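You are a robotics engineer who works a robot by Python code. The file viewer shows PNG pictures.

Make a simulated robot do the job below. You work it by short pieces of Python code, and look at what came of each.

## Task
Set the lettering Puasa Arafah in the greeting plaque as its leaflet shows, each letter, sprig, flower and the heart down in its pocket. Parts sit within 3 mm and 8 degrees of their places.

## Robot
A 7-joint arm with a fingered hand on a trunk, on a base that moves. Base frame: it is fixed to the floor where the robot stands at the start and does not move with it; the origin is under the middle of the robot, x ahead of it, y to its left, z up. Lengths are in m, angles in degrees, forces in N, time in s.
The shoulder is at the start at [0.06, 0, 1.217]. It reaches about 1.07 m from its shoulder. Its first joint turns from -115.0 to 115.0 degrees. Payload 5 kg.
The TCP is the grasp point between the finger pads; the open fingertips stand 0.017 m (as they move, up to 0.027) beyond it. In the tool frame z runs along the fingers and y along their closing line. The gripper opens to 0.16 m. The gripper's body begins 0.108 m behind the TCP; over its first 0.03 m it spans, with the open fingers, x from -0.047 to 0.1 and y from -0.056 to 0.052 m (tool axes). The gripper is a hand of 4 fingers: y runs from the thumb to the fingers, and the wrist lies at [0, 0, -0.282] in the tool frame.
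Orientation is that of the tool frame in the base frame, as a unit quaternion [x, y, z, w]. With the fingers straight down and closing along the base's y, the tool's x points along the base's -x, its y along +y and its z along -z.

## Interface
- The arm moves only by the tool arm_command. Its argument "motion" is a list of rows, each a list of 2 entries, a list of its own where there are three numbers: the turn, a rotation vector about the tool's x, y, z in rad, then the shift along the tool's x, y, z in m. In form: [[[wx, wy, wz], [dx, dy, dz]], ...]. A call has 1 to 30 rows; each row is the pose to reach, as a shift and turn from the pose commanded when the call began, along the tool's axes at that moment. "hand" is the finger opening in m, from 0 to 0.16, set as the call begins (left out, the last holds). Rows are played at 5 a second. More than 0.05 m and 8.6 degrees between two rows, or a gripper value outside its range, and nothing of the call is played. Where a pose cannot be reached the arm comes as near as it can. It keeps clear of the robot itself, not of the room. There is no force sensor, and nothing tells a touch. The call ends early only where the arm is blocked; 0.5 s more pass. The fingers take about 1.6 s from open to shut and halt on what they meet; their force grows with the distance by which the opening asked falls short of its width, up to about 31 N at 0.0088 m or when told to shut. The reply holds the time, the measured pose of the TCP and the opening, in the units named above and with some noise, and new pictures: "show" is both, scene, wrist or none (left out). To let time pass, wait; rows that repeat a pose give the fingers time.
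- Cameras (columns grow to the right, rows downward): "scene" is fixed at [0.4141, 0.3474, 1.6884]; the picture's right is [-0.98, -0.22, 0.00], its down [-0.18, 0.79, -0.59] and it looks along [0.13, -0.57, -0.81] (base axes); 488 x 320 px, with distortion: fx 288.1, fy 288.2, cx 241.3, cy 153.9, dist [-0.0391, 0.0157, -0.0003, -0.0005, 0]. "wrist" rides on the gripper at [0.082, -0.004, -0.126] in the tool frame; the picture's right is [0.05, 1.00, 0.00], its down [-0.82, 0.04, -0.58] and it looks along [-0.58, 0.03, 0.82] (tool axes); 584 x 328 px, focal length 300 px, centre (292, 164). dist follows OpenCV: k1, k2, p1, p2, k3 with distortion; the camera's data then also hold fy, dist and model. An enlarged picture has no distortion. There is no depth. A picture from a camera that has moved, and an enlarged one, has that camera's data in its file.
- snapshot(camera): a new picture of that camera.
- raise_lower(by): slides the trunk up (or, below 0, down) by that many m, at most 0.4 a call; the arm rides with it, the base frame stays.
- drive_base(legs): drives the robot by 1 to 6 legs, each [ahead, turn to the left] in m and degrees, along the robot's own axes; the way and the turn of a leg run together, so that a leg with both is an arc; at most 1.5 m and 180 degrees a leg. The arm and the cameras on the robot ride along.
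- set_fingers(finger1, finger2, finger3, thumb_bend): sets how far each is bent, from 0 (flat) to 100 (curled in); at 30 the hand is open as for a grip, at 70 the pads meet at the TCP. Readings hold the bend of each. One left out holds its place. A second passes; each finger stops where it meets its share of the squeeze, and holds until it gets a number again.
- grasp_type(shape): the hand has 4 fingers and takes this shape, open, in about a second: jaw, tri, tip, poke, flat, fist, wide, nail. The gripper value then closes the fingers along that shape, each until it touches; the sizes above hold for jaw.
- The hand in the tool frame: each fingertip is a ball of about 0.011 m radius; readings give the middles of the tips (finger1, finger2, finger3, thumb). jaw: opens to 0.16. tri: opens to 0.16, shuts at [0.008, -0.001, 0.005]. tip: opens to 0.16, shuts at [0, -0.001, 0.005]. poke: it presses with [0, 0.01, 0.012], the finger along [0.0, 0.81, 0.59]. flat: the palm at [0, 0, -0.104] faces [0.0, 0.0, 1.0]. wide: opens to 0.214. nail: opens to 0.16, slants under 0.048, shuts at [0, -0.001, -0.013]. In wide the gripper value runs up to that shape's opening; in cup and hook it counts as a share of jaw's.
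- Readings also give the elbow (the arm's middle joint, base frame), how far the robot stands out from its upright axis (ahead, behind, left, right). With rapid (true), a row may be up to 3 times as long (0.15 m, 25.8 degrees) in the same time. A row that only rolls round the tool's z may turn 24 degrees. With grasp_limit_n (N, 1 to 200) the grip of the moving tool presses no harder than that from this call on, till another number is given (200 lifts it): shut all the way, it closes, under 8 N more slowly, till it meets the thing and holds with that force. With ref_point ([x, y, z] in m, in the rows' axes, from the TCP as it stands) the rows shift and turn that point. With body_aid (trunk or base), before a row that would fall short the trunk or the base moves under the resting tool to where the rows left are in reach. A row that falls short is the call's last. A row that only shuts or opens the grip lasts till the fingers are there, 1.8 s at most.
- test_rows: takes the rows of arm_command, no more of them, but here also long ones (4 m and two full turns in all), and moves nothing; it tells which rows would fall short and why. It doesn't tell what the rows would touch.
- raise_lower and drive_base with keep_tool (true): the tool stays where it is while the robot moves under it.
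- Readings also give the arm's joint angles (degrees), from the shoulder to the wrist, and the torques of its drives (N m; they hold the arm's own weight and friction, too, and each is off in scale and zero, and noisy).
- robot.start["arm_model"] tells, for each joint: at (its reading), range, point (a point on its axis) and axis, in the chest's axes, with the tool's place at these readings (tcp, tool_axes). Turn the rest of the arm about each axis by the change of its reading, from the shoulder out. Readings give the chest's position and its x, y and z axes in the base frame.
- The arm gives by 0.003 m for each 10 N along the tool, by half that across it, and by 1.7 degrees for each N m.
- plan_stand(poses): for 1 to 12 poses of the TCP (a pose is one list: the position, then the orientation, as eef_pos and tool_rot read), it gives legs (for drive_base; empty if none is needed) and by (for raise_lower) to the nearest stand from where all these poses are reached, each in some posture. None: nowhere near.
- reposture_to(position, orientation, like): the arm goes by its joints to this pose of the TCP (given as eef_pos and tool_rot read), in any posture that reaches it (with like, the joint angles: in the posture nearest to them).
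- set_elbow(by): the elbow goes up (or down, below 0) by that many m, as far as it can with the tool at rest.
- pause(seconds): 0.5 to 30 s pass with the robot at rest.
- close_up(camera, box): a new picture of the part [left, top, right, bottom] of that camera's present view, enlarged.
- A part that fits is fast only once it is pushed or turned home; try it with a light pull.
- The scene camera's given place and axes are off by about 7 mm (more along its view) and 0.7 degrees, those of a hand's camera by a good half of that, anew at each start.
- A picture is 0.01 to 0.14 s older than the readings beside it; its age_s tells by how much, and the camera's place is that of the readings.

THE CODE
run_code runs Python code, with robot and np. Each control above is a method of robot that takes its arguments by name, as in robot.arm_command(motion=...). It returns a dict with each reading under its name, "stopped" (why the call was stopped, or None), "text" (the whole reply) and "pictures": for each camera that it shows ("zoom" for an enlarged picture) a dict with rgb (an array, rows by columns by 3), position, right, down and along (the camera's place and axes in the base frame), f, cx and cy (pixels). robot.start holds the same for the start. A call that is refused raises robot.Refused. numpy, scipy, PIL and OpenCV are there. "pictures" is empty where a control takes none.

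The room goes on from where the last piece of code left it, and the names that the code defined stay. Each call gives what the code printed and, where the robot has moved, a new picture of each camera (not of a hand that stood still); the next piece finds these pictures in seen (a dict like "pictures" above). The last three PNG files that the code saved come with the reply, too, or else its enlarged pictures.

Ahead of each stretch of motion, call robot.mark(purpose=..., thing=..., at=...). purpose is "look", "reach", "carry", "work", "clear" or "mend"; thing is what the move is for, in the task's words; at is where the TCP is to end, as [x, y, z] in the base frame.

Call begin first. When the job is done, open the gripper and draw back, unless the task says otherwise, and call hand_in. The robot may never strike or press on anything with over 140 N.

Request:
begin()

```text
The code runs in /workdir/runs/start0.
t: 0.0
eef_pos: [0.1324, -0.6041, 1.0959]
tool_rot: [0.0, 1.0, 0.0, 0.0]
opening: 0.16
shape: jaw
bend: [30.0, 30.0, 30.0, 30.0]
fingertips: [[0.0299, 0.0901, 0.0072], [-0.0001, 0.0899, 0.0071], [-0.0301, 0.0903, 0.0068], [0.0, -0.0914, 0.0041]]
joint angles: [64.4, 34.8, -27.1, 84.9, -4.5, 75.9, 154.0]
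joint torques: [1.15, -20.38, -5.04, -10.41, 0.14, -0.34, 0.06]
elbow: [0.1497, -0.2334, 1.5169]
trunk travel left (down, up): [-0.826, 0.164]
robot x, y, heading: [0.0034, 0.0015, 0.1]
stands out: [0.302, 0.302, 0.345, 0.712]
chest position: [0.0, -0.0, 1.218]
chest axes: [[1.0, 0.0, 0.0], [0.0, 1.0, 0.0001], [0.0, -0.0001, 1.0]]
at 0 s; pictures: scene, wrist
```

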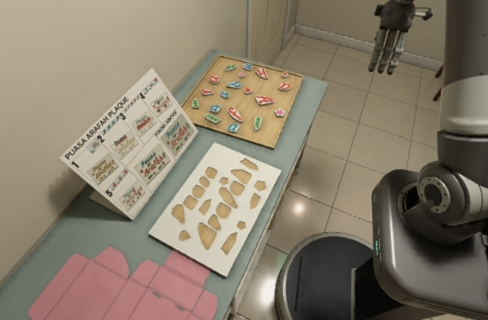

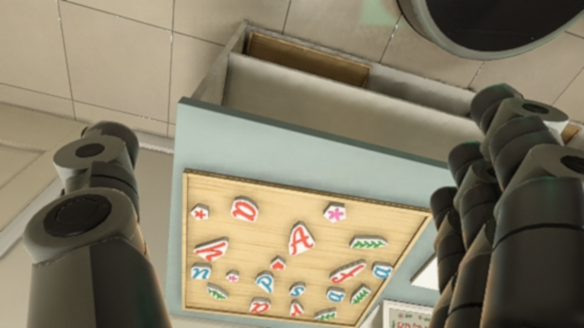

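```python
from PIL import Image
import json
print({k:v for k,v in robot.start.items() if k not in('pictures','text')})
for k,p in robot.start['pictures'].items():
    print(k,{a:b for a,b in p.items() if a!='rgb'})
Z={}
for n,b in dict(leaf=[55,60,205,230],plaq=[140,135,290,285],tray=[175,45,315,160]).items():
    r=robot.close_up(camera='scene',box=b)
    p=r['pictures']['zoom'];Z[n]=p
    print(n,p['rgb'].shape,{a:b for a,b in p.items() if a!='rgb'})
    Image.fromarray(p['rgb']).save(n+'.png')
```

```text
{'stopped': None, 't': 0.0, 'eef_pos': [0.1324, -0.6041, 1.0959], 'tool_rot': [0.0, 1.0, 0.0, 0.0], 'opening': 0.16, 'shape': 'jaw', 'bend': [30.0, 30.0, 30.0, 30.0], 'fingertips': [[0.0299, 0.0901, 0.0072], [-0.0001, 0.0899, 0.0071], [-0.0301, 0.0903, 0.0068], [0.0, -0.0914, 0.0041]], 'joint angles': [64.4, 34.8, -27.1, 84.9, -4.5, 75.9, 154.0], 'joint torques': [1.15, -20.38, -5.04, -10.41, 0.14, -0.34, 0.06], 'elbow': [0.1497, -0.2334, 1.5169], 'trunk travel left (down, up)': [-0.826, 0.164], 'robot x, y, heading': [0.0034, 0.0015, 0.1], 'stands out': [0.302, 0.302, 0.345, 0.712], 'chest position': [0.0, -0.0, 1.218], 'chest axes': [[1.0, 0.0, 0.0], [0.0, 1.0, 0.0001], [0.0, -0.0001, 1.0]], 'arm_model': {'at': [64.39, 34.82, -27.14, 84.91, -4.49, 75.86, 154.03], 'range': [[-112.0, 112.0], [-18.0, 155.0], [-147.0, 147.0], [2.0, 147.0], [-164.0, 164.0], [-164.0, 164.0], [-172.0, 172.0]], 'point': [[0.06, 0.0002, -0.0999], [0.06, 0.0002, 0.0001], [0.0886, -0.0596, 0.0954], [0.1517, -0.2328, 0.2976], [0.1525, -0.3631, 0.2772], [0.1329, -0.6032, 0.1615], [0.1329, -0.6033, 0.0915]], 'axis': [[0.0, -0.0001, -1.0], [0.9017, 0.4323, -0.0001], [0.2468, -0.5148, 0.821], [0.9643, 0.0469, -0.2605], [-0.0734, -0.8983, -0.4332], [0.7785, -0.3792, -0.5001], [0.0, -0.0002, -1.0]],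 'slides': [False, False, False, False, False, False, False], 'tcp': [0.1329, -0.6033, -0.1203], 'tool_axes': [[-1.0, -0.0001, 0.0], [-0.0001, 1.0, -0.0002], [0.0, -0.0002, -1.0]]}}
scene {'position': array([0.4141, 0.3474, 1.6884]), 'right': array([-0.9752, -0.2215,  0.    ]), 'down': array([-0.1793,  0.7893, -0.5872]), 'along': array([ 0.1301, -0.5727, -0.8094]), 'f': 288.1, 'cx': 241.3, 'cy': 153.9, 'fy': 288.2, 'dist': array([-0.0391,  0.0157, -0.0003, -0.0005,  0.    ]), 'model': 'radial', 'age_s': 0.033}
wrist {'position': array([ 0.052 , -0.6079,  1.2232]), 'right': array([-5.250e-02,  9.987e-01, -7.000e-04]), 'down': array([0.8153, 0.0433, 0.5774]), 'along': array([ 0.5766,  0.0297, -0.8165]), 'f': 300.1, 'cx': 292.0, 'cy': 164.0, 'age_s': 0.017}
leaf (321, 488, 3) {'position': array([0.4141, 0.3474, 1.6884]), 'right': array([-0.9752, -0.2215,  0.    ]), 'down': array([-0.1793,  0.7893, -0.5872]), 'along': array([ 0.1301, -0.5727, -0.8094]), 'f': 535.8, 'cx': 453.5, 'cy': 177.2, 'age_s': 0.033}
plaq (321, 488, 3) {'position': array([0.4141, 0.3474, 1.6884]), 'right': array([-0.9752, -0.2215,  0.    ]), 'down': array([-0.1793,  0.7893, -0.5872]), 'along': array([ 0.1301, -0.5727, -0.8094]), 'f': 610.2, 'cx': 300.2, 'cy': 40.0, 'age_s': 0.033}
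tray (321, 488, 3) {'position': array([0.4141, 0.3474, 1.6884]), 'right': array([-0.9752, -0.2215,  0.    ]), 'down': array([-0.1793,  0.7893, -0.5872]), 'along': array([ 0.1301, -0.5727, -0.8094]), 'f': 798.6, 'cx': 233.4, 'cy': 304.0, 'age_s': 0.033}
at 0 s; pictures: leaf.png, plaq.png, tray.png
```

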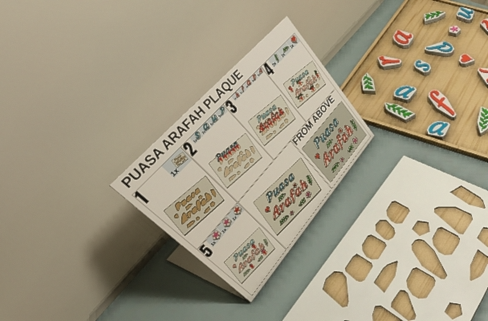

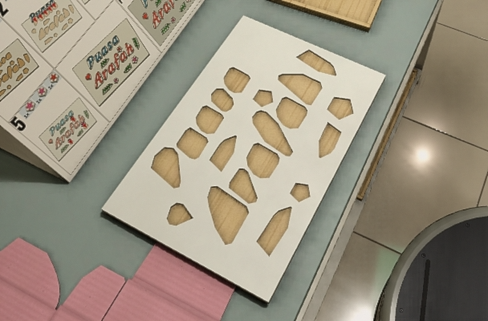

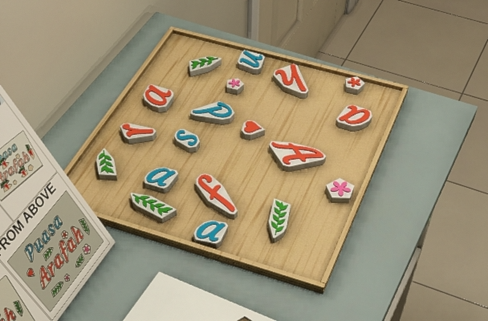

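```python
import cv2
def mosaic(cam,box,scale=6,base=None,size=None):
    # returns undistorted mosaic picture dict at scale x
    W,H=(488,320) if cam=='scene' else (584,328)
    tw,th=W/scale,H/scale
    l,t,r_,b=box
    nx=int(np.ceil((r_-l)/(tw*0.9)));ny=int(np.ceil((b-t)/(th*0.9)))
    xs=np.linspace(l,max(l,r_-tw),nx+0 if nx>1 else 1);ys=np.linspace(t,max(t,b-th),ny if ny>1 else 1)
    ps=[]
    for y in ys:
        for x in xs:
            bb=[int(round(x)),int(round(y)),int(round(x+tw)),int(round(y+th))]
            bb=[max(0,bb[0]),max(0,bb[1]),min(W,bb[2]),min(H,bb[3])]
            ps.append(robot.close_up(camera=cam,box=bb)['pictures']['zoom'])
    F=np.median([p['f'] for p in ps])
    ext=np.array([[(-p['cx'])/p['f'],(-p['cy'])/p['f'],(p['rgb'].shape[1]-1-p['cx'])/p['f'],(p['rgb'].shape[0]-1-p['cy'])/p['f']] for p in ps])
    x0,y0,x1,y1=ext[:,0].min(),ext[:,1].min(),ext[:,2].max(),ext[:,3].max()
    w,h=int((x1-x0)*F)+1,int((y1-y0)*F)+1
    cx,cy=-x0*F,-y0*F
    acc=np.zeros((h,w,3));wt=np.zeros((h,w))
    for p in ps:
        s=F/p['f'];M=np.array([[s,0,cx-s*p['cx']],[0,s,cy-s*p['cy']]])
        hh,ww=p['rgb'].shape[:2]
        m=np.minimum(np.minimum(np.arange(ww)+1,ww-np.arange(ww))[None,:],np.minimum(np.arange(hh)+1,hh-np.arange(hh))[:,None]).astype(np.float32)
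        im=cv2.warpAffine(p['rgb'].astype(np.float32),M,(w,h),flags=cv2.INTER_CUBIC,borderMode=cv2.BORDER_REPLICATE)
        mm=cv2.warpAffine(m,M,(w,h))
        acc+=im*mm[...,None];wt+=mm
    out=np.clip(acc/np.maximum(wt,1e-6)[...,None],0,255).astype(np.uint8)
    d={k:np.mean([p[k] for p in ps],0) for k in('position','right','down','along')}
    d.update(rgb=out,f=F,cx=cx,cy=cy)
    return d
def save(im,n): Image.fromarray(im).save(n+'.png')
Ml=mosaic('scene',[55,62,205,225]);save(Ml['rgb'],'leaf')
Mp=mosaic('scene',[140,135,290,285]);save(Mp['rgb'],'plaq')
Mt=mosaic('scene',[175,48,312,155]);save(Mt['rgb'],'tray')
for m in(Ml,Mp,Mt):print(m['rgb'].shape,m['f'],m['cx'],m['cy'])
```

```text
(974, 896, 3) 1689.6999999999998 1109.3069290498486 548.6442178886847
(899, 902, 3) 1703.7 608.3489096942403 114.76886731770072
(646, 827, 3) 1727.3000000000002 399.84816468541607 639.102002670227
at 0 s; pictures: leaf.png, plaq.png, tray.png
```

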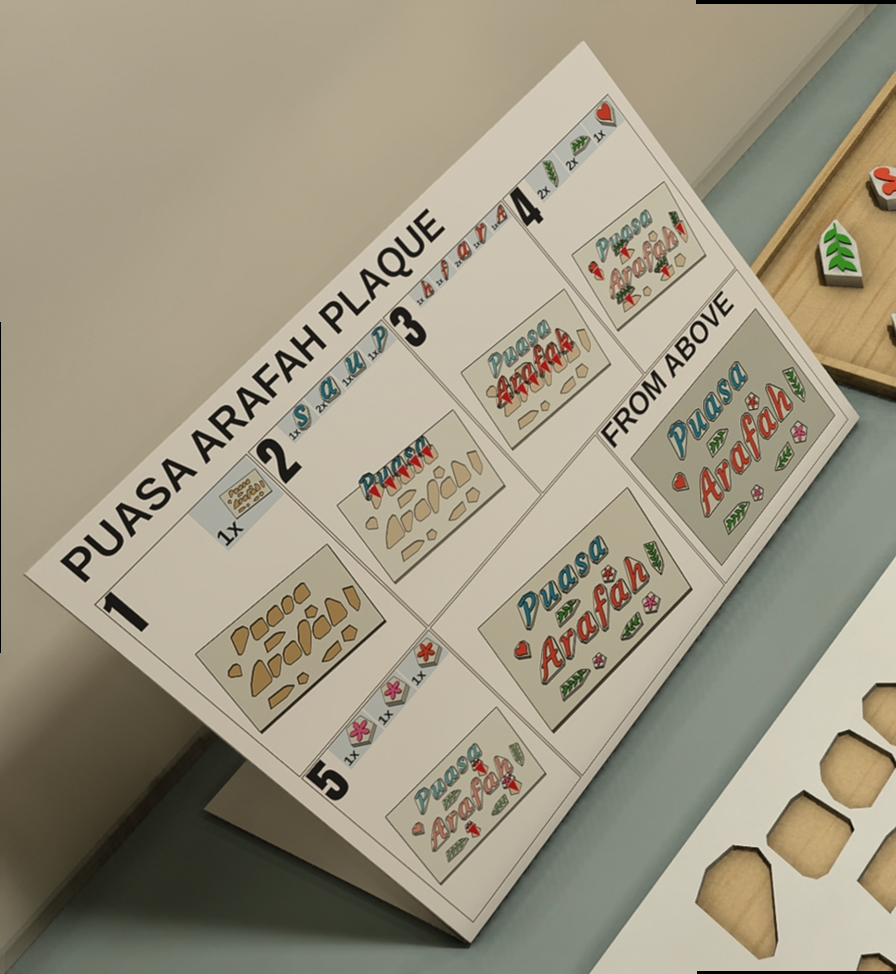

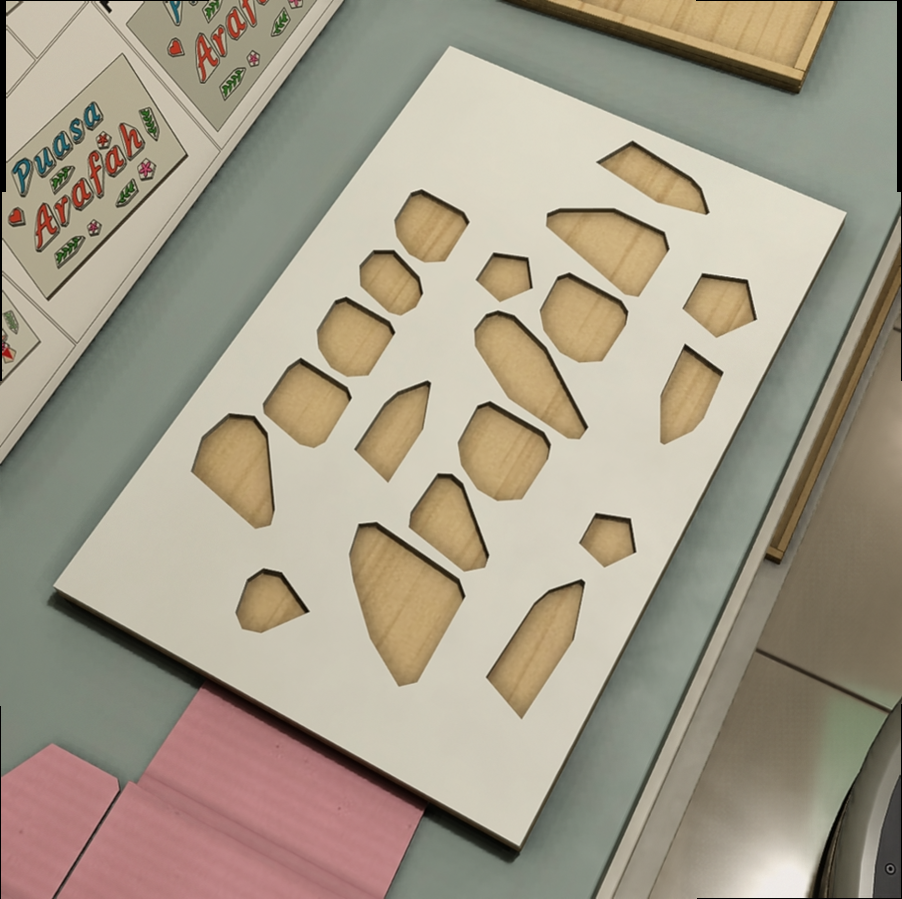

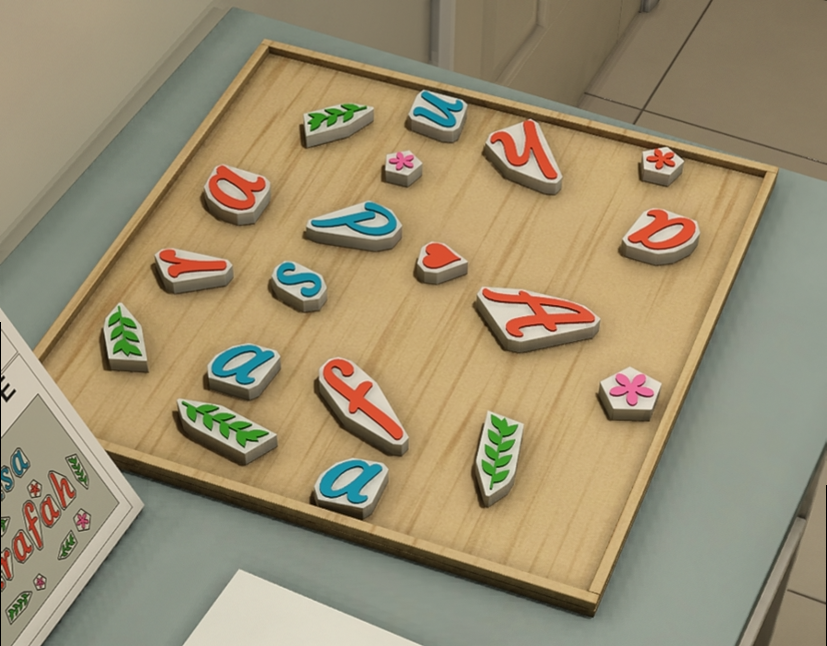

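```python
Mw=mosaic('wrist',[165,90,480,328],scale=4);save(Mw['rgb'],'wtray');print({k:v for k,v in Mw.items() if k!='rgb'},Mw['rgb'].shape)
# rectify the leaflet
src=np.float32([[24,574],[584,41],[859,420],[469,942]])
dst=np.float32([[0,0],[1600,0],[1600,1130],[0,1130]])
Hm=cv2.getPerspectiveTransform(src,dst)
save(cv2.warpPerspective(Ml['rgb'],Hm,(1600,1130),flags=cv2.INTER_CUBIC),'leafrect')
```

```text
{'position': array([ 0.052 , -0.6079,  1.2232]), 'right': array([-5.250e-02,  9.987e-01, -7.000e-04]), 'down': array([0.8153, 0.0433, 0.5774]), 'along': array([ 0.5766,  0.0297, -0.8165]), 'f': np.float64(1200.4), 'cx': np.float64(508.0), 'cy': np.float64(296.0)} (951, 1260, 3)
at 0 s; pictures: wtray.png, leafrect.png
```

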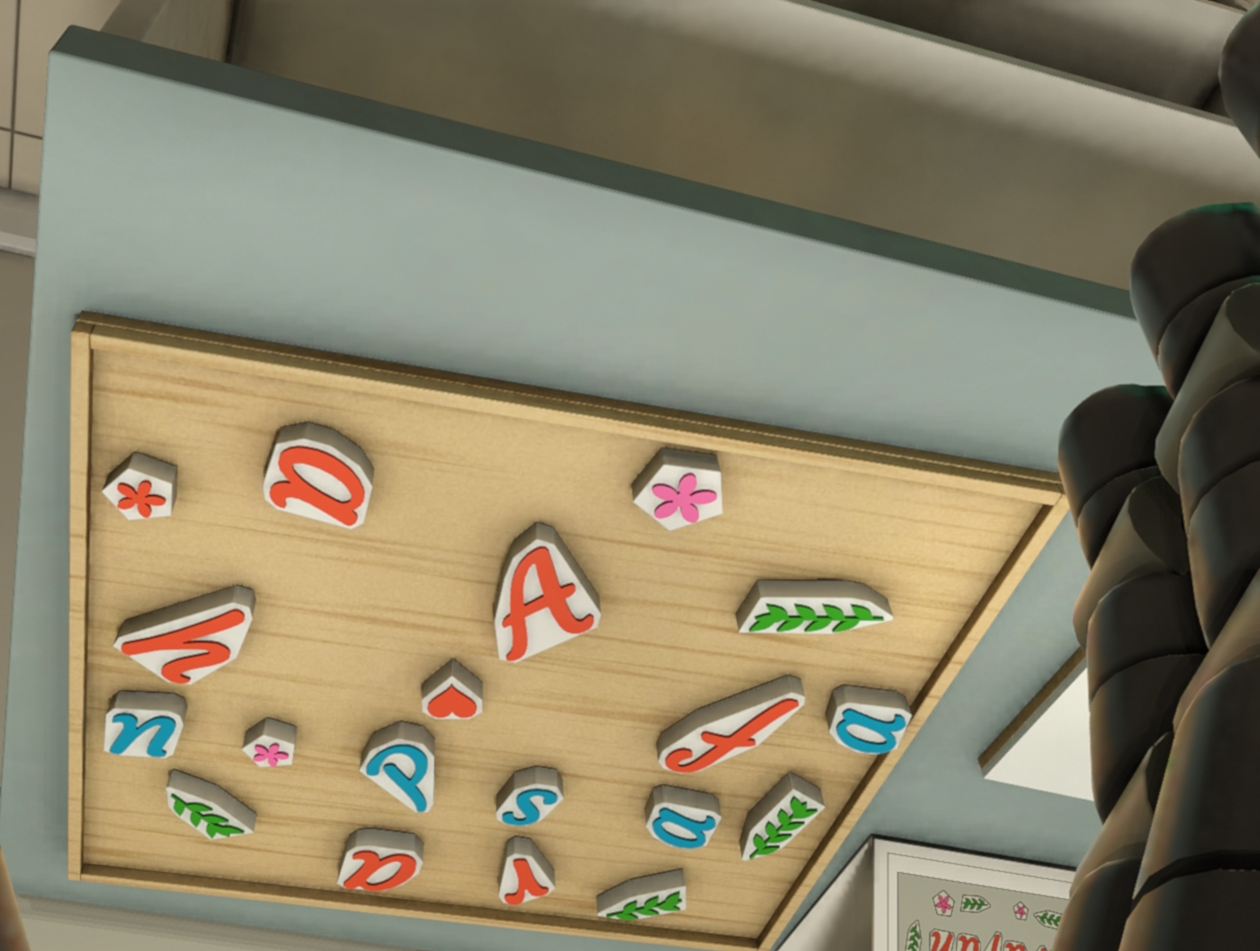

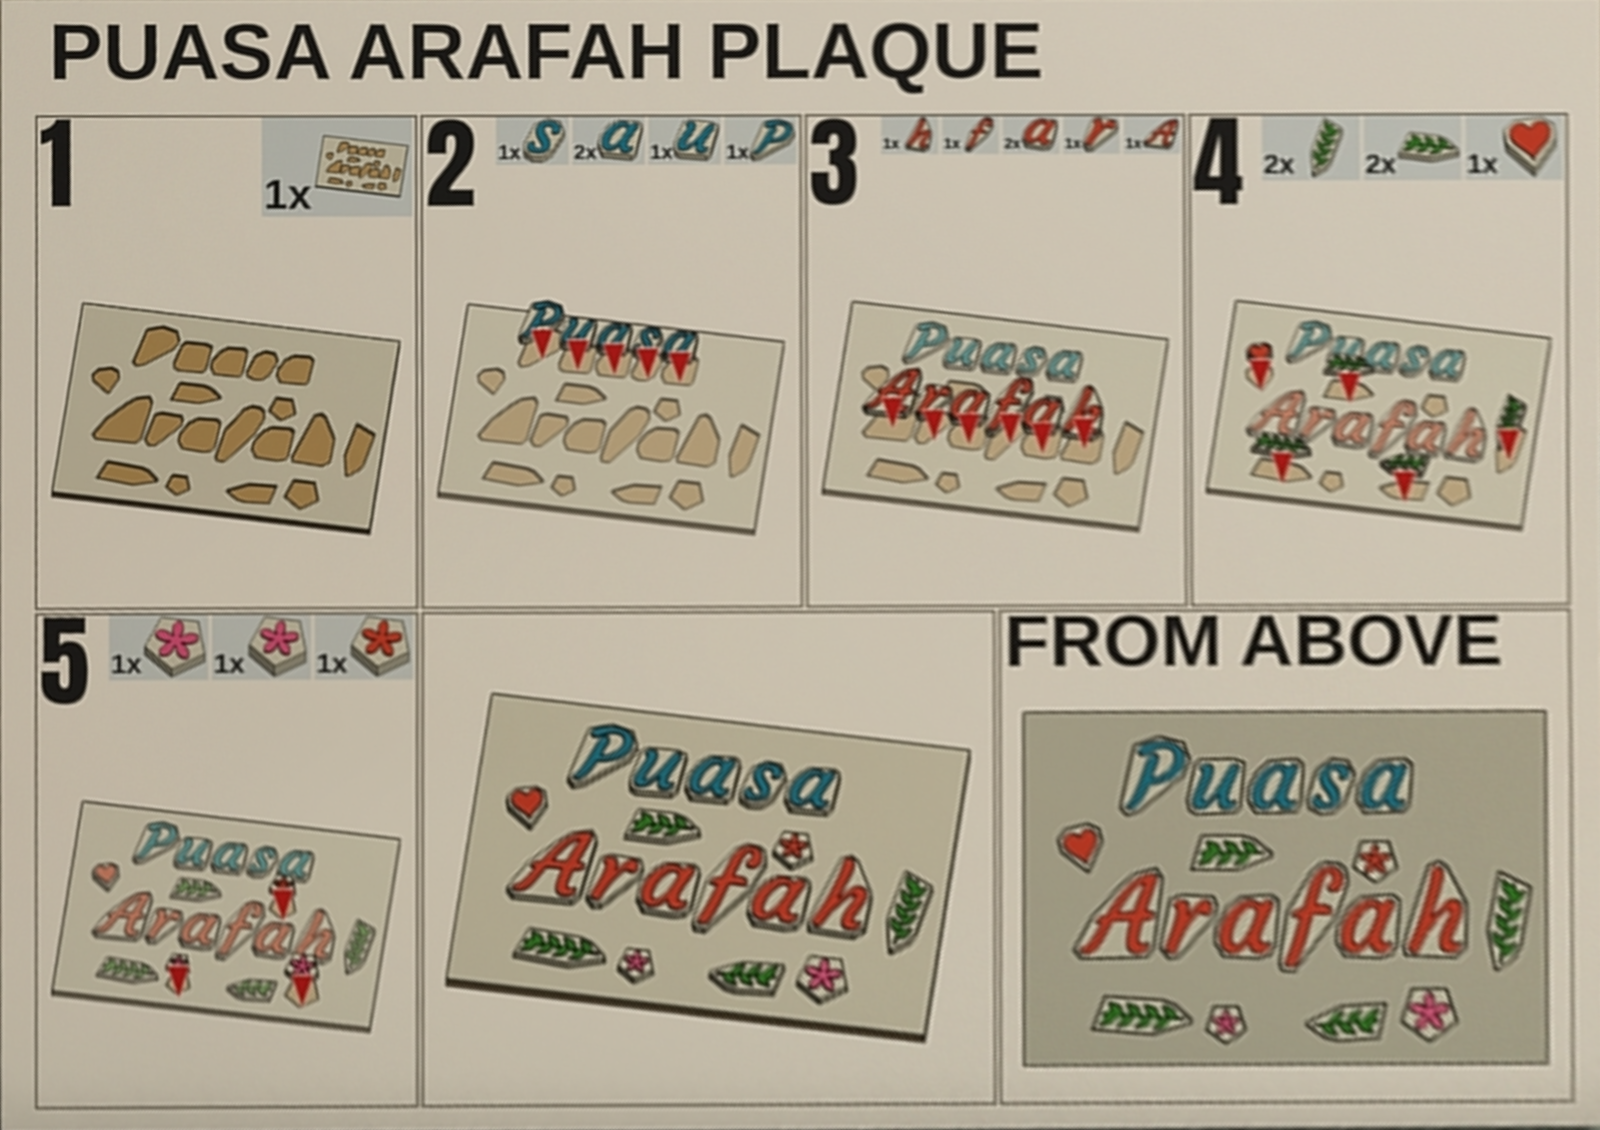

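```python
def ray(p,uv):
    uv=np.asarray(uv,float)
    d=p['along']+(uv[...,0:1]-p['cx'])/p['f']*p['right']+(uv[...,1:2]-p['cy'])/p['f']*p['down']
    return d/np.linalg.norm(d,axis=-1,keepdims=True)
def onz(p,uv,z):
    d=ray(p,uv);return p['position']+d*((z-p['position'][2])/d[...,2:3])
def proj(p,X):
    v=np.asarray(X,float)-p['position'];z=v@p['along']
    return np.stack([p['cx']+p['f']*(v@p['right'])/z,p['cy']+p['f']*(v@p['down'])/z],-1)
def tri(obs):
    A=np.zeros((3,3));b=np.zeros(3)
    for p,uv in obs:
        d=ray(p,uv);M=np.eye(3)-np.outer(d,d);A+=M;b+=M@p['position']
    X=np.linalg.solve(A,b)
    return X,[np.round(np.linalg.norm(np.cross(X-p['position'],ray(p,uv)))*1000,1) for p,uv in obs]
for n,a,b in [('redfl',(662,159),(141,498)),('bigpink',(630,386),(683,498)),('smallpink',(402,161),(271,754)),('trayc1',(777,170),(72,332)),('trayc2',(595,604),(1073,496)),('trayc3',(266,40),(69,878)),('tablec',(234,7),(0,890)),('plaqc',(240,571),(984,776))]:
    print(n,*tri([(Mt,a),(Mw,b)]))
def ortho(p,z,x0,x1,y0,y1,res=0.0004):
    # image: up=+x, left=+y
    xs=np.arange(x1,x0,-res);ys=np.arange(y1,y0,-res)
    X,Y=np.meshgrid(xs,ys,indexing='ij')
    uv=proj(p,np.stack([X,Y,np.full_like(X,z)],-1)).astype(np.float32)
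    return cv2.remap(p['rgb'],uv[...,0],uv[...,1],cv2.INTER_CUBIC)
```

```text
redfl [ 0.4568037  -0.75673226  0.82432932] [np.float64(0.0), np.float64(0.0)]
bigpink [ 0.44452129 -0.50751644  0.82525696] [np.float64(1.6), np.float64(1.6)]
smallpink [ 0.6523034  -0.70887625  0.82490682] [np.float64(0.1), np.float64(0.1)]
trayc1 [ 0.36856749 -0.7770844   0.81436222] [np.float64(0.7), np.float64(0.7)]
trayc2 [ 0.43955511 -0.32257683  0.81753268] [np.float64(0.4), np.float64(0.4)]
trayc3 [ 0.79924331 -0.8448096   0.81828443] [np.float64(0.6), np.float64(0.6)]
tablec [ 0.84419664 -0.90169074  0.80422956] [np.float64(0.3), np.float64(0.3)]
plaqc [ 0.66618246 -0.29971178  0.81557868] [np.float64(0.5), np.float64(0.5)]
at 0 s; pictures: none, as the robot has not moved
```

```python
Ms=mosaic('scene',[0,0,488,320],scale=3)
o=ortho(Ms,0.805,0.2,1.15,-1.0,0.45,res=0.001);save(o,'all')
ot=ortho(Mt,0.824,0.35,0.90,-0.88,-0.30,res=0.0005);save(ot,'otray')
op=ortho(Mp,0.815,0.40,0.78,-0.33,0.20,res=0.0004);save(op,'oplaq')
```

```text
at 0 s; pictures: all.png, otray.png, oplaq.png
```

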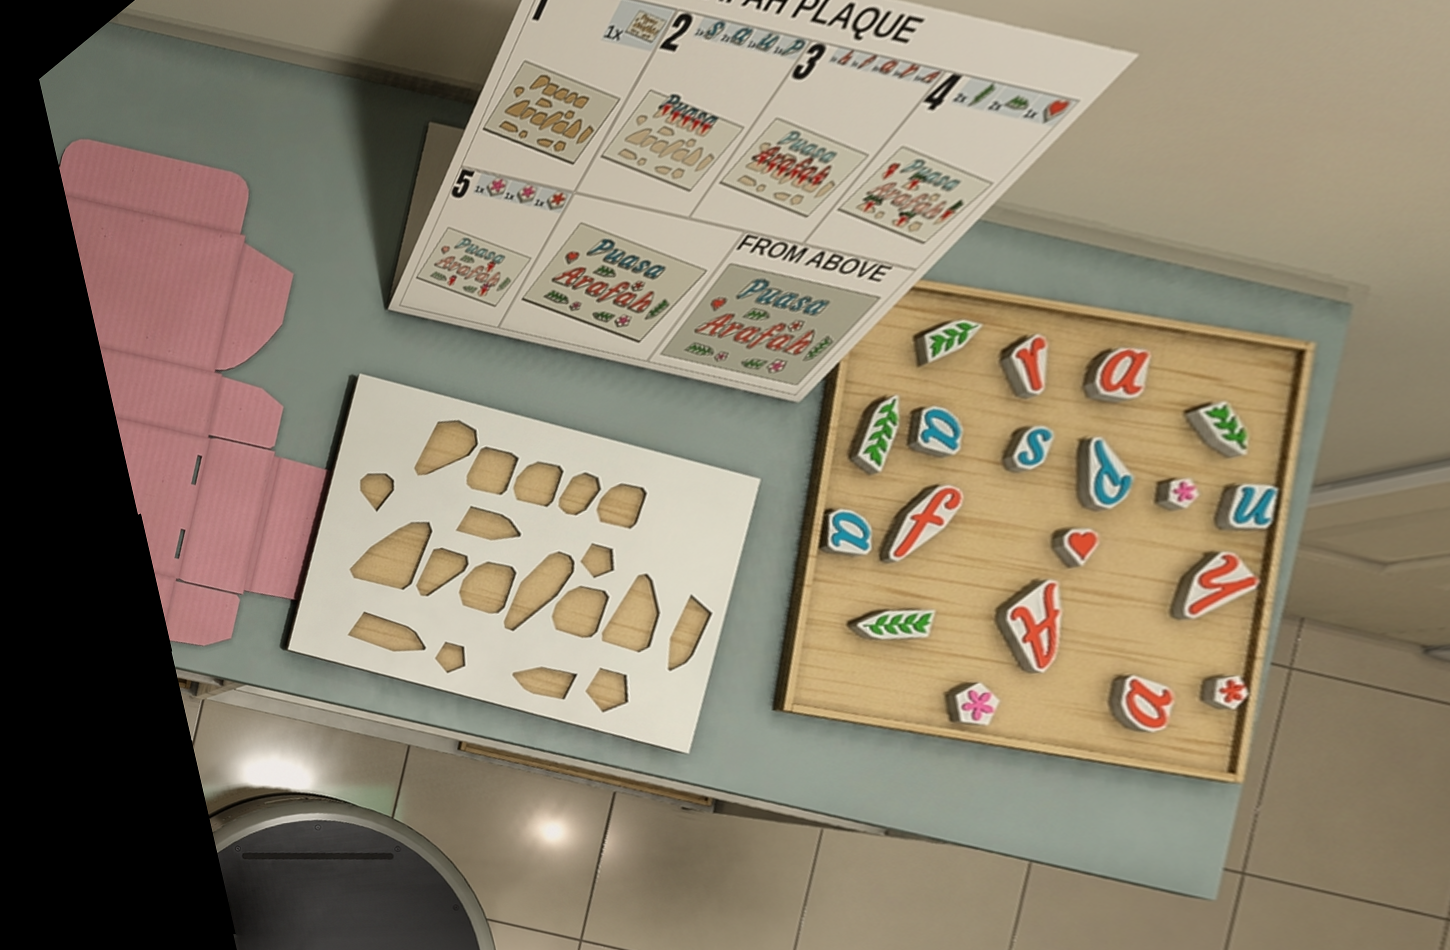

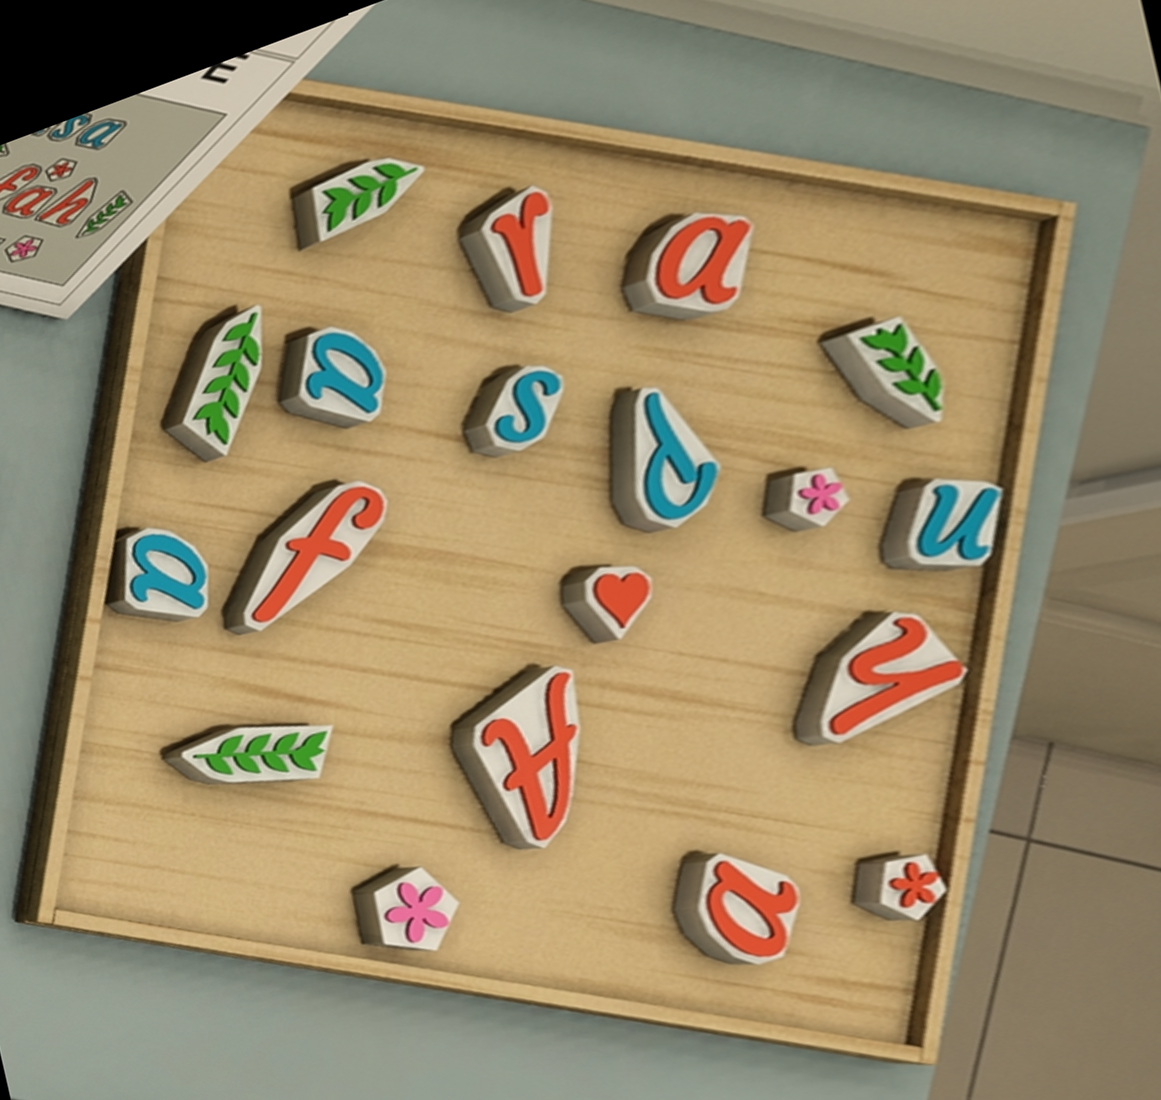

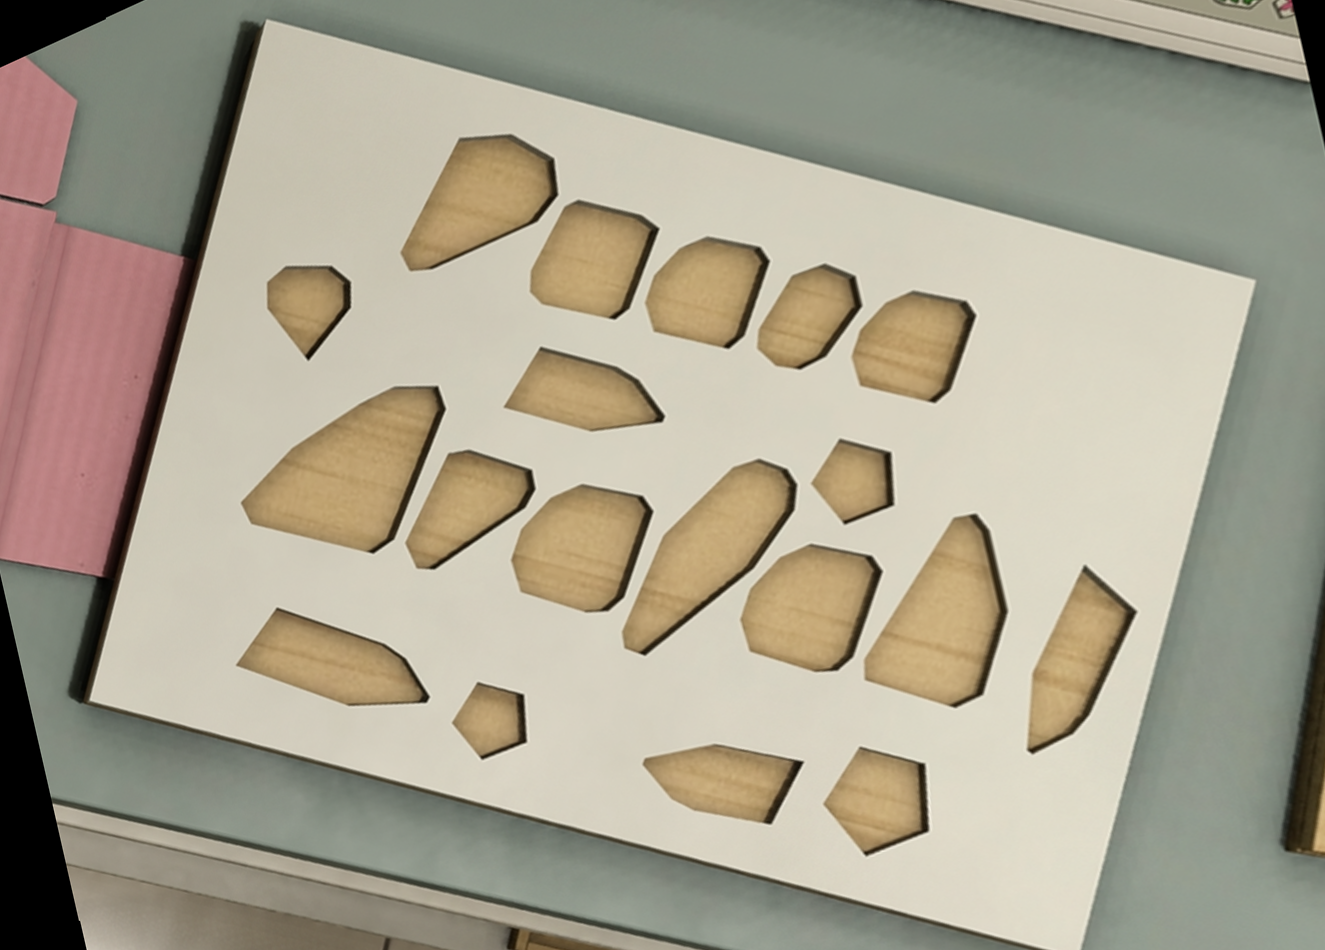

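```python
Mh=mosaic('scene',[355,0,440,85]);save(Mh['rgb'],'hand')
Mw2=mosaic('wrist',[0,0,584,328],scale=2.5);save(Mw2['rgb'],'wall')
Mb=mosaic('scene',[215,150,420,320],scale=5);save(Mb['rgb'],'base')
rs=[robot.snapshot(camera='wrist') for i in range(6)]
for r in rs: print(r.get('t'),r.get('eef_pos'),r.get('tool_rot'),r['pictures']['wrist']['position'],r['pictures']['wrist']['right'],r['pictures']['wrist']['along'])
print(rs[0]['text'])
```

```text
None None None [ 0.052  -0.6079  1.2232] [-5.250e-02  9.987e-01 -7.000e-04] [ 0.5766  0.0297 -0.8165]
None None None [ 0.052  -0.6079  1.2232] [-5.250e-02  9.987e-01 -7.000e-04] [ 0.5766  0.0297 -0.8165]
None None None [ 0.052  -0.6079  1.2232] [-5.250e-02  9.987e-01 -7.000e-04] [ 0.5766  0.0297 -0.8165]
None None None [ 0.052  -0.6079  1.2232] [-5.250e-02  9.987e-01 -7.000e-04] [ 0.5766  0.0297 -0.8165]
None None None [ 0.052  -0.6079  1.2232] [-5.250e-02  9.987e-01 -7.000e-04] [ 0.5766  0.0297 -0.8165]
None None None [ 0.052  -0.6079  1.2232] [-5.250e-02  9.987e-01 -7.000e-04] [ 0.5766  0.0297 -0.8165]
taken
at 0 s; pictures: hand.png, wall.png, base.png
```

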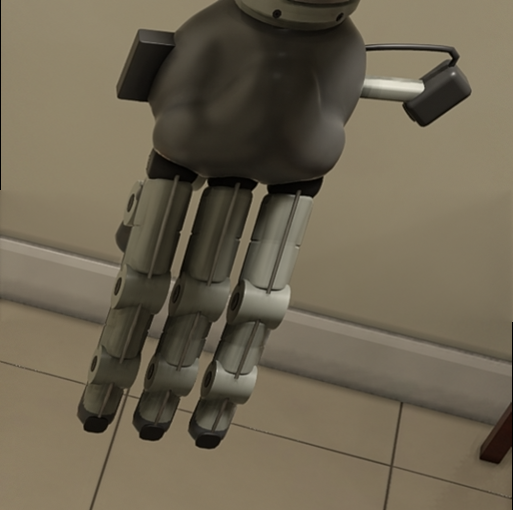

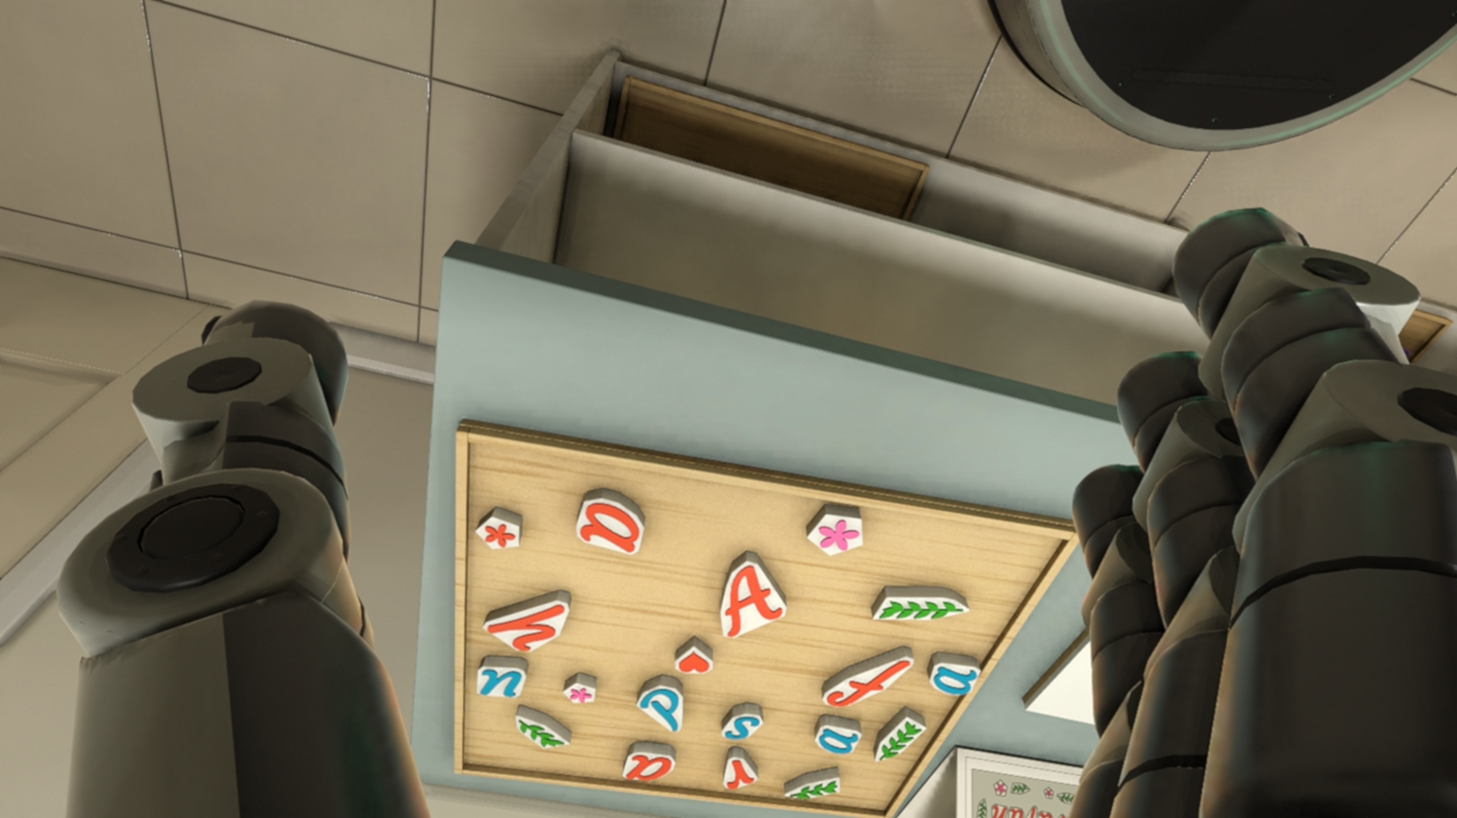

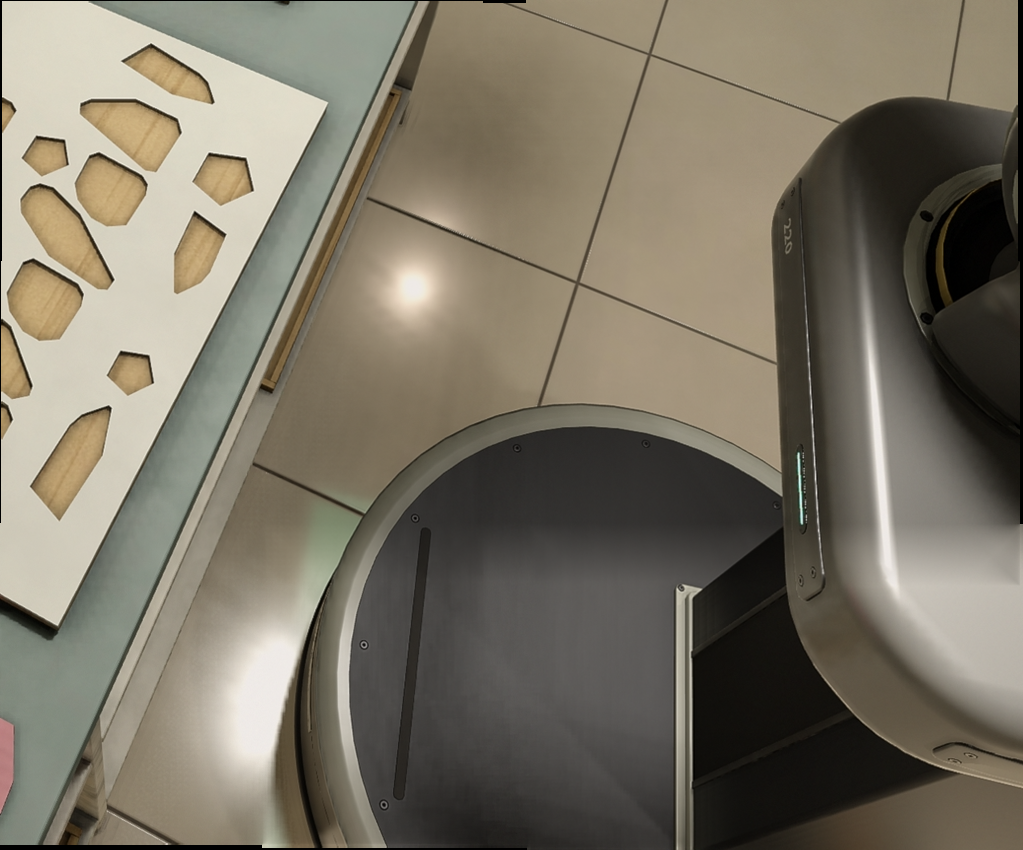

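```python
from scipy.spatial.transform import Rotation as Rot
from scipy.optimize import least_squares, minimize
np.set_printoptions(precision=4,suppress=True,linewidth=160)
th=np.radians(-12.4);nn=np.array([np.cos(th),np.sin(th),0]);tt=np.array([-np.sin(th),np.cos(th),0])
for n,p,uv,z in [('foot',Mw2,(617,49),0),('foot2',Mw2,(1183,216),0),('topcorner',Mw2,(446,255),0.804),('top2',Mw2,(1117,423),0.804),('sfoot',Mb,(404,122),0),('stop',Mb,(415,2),0.804),('stop2',Mb,(15,845),0.804)]:
    X=onz(p,uv,z);print(n,X,X@nn,X@tt)
am=robot.start['arm_model']
AT=np.array(am['at']);PT=np.array(am['point']);AX=np.array(am['axis']);AX/=np.linalg.norm(AX,axis=1,keepdims=True);RNG=np.array(am['range'])
def fk(q,all=False):
    R=np.eye(3);t=np.zeros(3);pts=[]
    for i in range(7):
        pts.append(R@PT[i]+t)
        Ri=Rot.from_rotvec(AX[i]*np.radians(q[i]-AT[i])).as_matrix()
        t=t+R@(PT[i]-Ri@PT[i]);R=R@Ri
    out=(R@np.array(am['tcp'])+t,R@np.array(am['tool_axes']).T)
    return out+(np.array(pts),) if all else out
for e in (2,10,20,30,40,60,85):
    q=AT.copy();q[3]=e;p,R,pts=fk(q,True);print(e,np.linalg.norm(pts[5]-pts[1]),np.linalg.norm(pts[6]-pts[5]))
print(fk(np.zeros(7),True))
def Rdown(psi):
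    # tool y (thumb->fingers) at heading psi+90 ; psi=0 is the start orientation
    return Rot.from_euler('z',psi,degrees=True).as_matrix()@np.diag([-1.,1,-1])
def quat(R): return Rot.from_matrix(R).as_quat().tolist()
P=[[0.80,-0.4825,0.83],[0.7775,-0.561,0.83],[0.769,-0.65,0.83],[0.715,-0.75,0.83],[0.64,-0.78,0.83],[0.702,0.008,0.83],[0.658,0.077,0.83],[0.46,-0.15,0.83]]
print(robot.plan_stand(poses=[p+quat(Rdown(0)) for p in P]))
```

```text
foot [ 0.2669 -0.7647  0.    ] 0.42489023334662607 -0.6894989099515602
foot2 [0.4754 0.1825 0.    ] 0.4251331987648404 0.28028713460633753
topcorner [ 0.2441 -0.7676  0.804 ] 0.40320251840720783 -0.6973038095078544
top2 [ 0.3454 -0.3229  0.804 ] 0.40667416980359306 -0.24124339009217363
sfoot [ 0.2716 -0.7623  0.    ] 0.4289242328779621 -0.6861931923183288
stop [ 0.3432 -0.3465  0.804 ] 0.4096282179264733 -0.2646666876057748
stop2 [0.4951 0.2764 0.804 ] 0.42423722647303114 0.3763031745385388
2 0.7811676087669336 0.07000007142853494
10 0.7838349423049555 0.07000007142853498
20 0.78179955706172 0.07000007142853501
30 0.773814583415267 0.0700000714285351
40 0.759940803730729 0.07000007142853491
60 0.7149932907712888 0.07000007142853498
85 0.6284850963283142 0.070000071428535
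(array([0.0598, 0.0003, 1.0618]), array([[ 0.0001, -1.    , -0.    ],
       [ 1.    ,  0.0001,  0.0001],
       [-0.0001, -0.    ,  1.    ]]), array([[ 0.06  ,  0.0002, -0.0999],
       [ 0.06  ,  0.0002,  0.0001],
       [ 0.06  ,  0.0002,  0.1162],
       [ 0.0995,  0.0002,  0.3869],
       [ 0.06  ,  0.0002,  0.5128],
       [ 0.0599,  0.0002,  0.78  ],
       [ 0.0599,  0.0003,  0.85  ]]))
{'stopped': None, 'text': 'legs: None\nby: None', 'legs': None, 'by': None, 'pictures': {}}
at 0 s; pictures: scene, wrist
```

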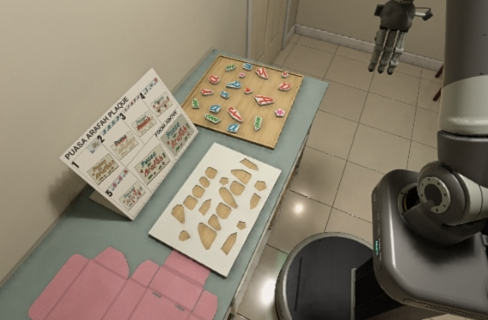

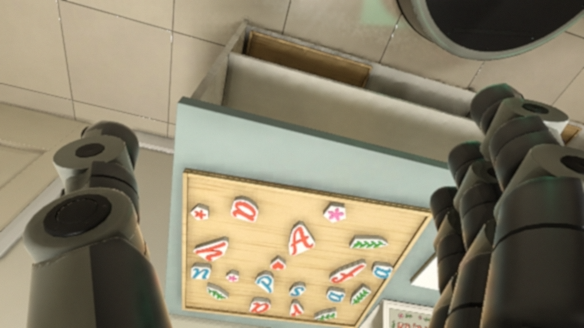

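```python
from scipy import ndimage as ndi
from PIL import ImageDraw
names_p={'P':(480,195),'u':(595,260),'ba1':(708,292),'s':(808,316),'ba2':(913,346),'A':(355,480),'r':(465,505),'ra1':(582,548),'f':(712,550),'ra2':(812,608),'h':(945,620),
 'S1':(580,390),'L1':(330,660),'S2':(725,785),'L2':(1080,660),'heart':(308,305),'fr':(855,480),'fs':(492,720),'fb':(880,800)}
opf=cv2.GaussianBlur(op.astype(np.float32),(0,0),0.8)
msk=opf[...,2]<150
lab,nl=ndi.label(msk)
POCK={}
vis=Image.fromarray(op.copy());dr=ImageDraw.Draw(vis)
for n,(c,r) in names_p.items():
    m=ndi.binary_fill_holes(lab==lab[r,c]).astype(np.uint8)
    cs=max(cv2.findContours(m,cv2.RETR_EXTERNAL,cv2.CHAIN_APPROX_NONE)[0],key=len)
    ap=cv2.approxPolyDP(cv2.convexHull(cs),1.6,True)[:,0,:].astype(float)
    POCK[n]=np.stack([0.78-ap[:,1]*0.0004,0.20-ap[:,0]*0.0004],-1)
    dr.polygon([tuple(a) for a in ap],outline=(255,0,0))
    for i,a in enumerate(ap): dr.ellipse([a[0]-2,a[1]-2,a[0]+2,a[1]+2],fill=(0,0,255));dr.text((a[0]+3,a[1]),str(i),fill=(0,0,0))
    dr.text((c,r),n,fill=(0,0,0))
    print(n,len(ap),m.sum()*0.16)
vis.save('v.png')
save(ortho(Ms,0.30,-0.4,0.5,-0.45,0.45,res=0.001),'b')
```

```text
P 9 2141.44
u 9 1753.44
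ba1 10 1624.64
s 10 1194.24
ba2 11 1619.3600000000001
A 9 3271.52
r 8 1476.48
ra1 10 2128.48
f 11 2572.32
ra2 10 2123.36
h 11 2770.56
S1 10 1377.28
L1 7 1777.92
S2 9 1365.76
L2 8 1739.04
heart 8 899.04
fr 7 796.0
fs 6 649.6
fb 6 1280.16
at 0 s; pictures: v.png, b.png
```

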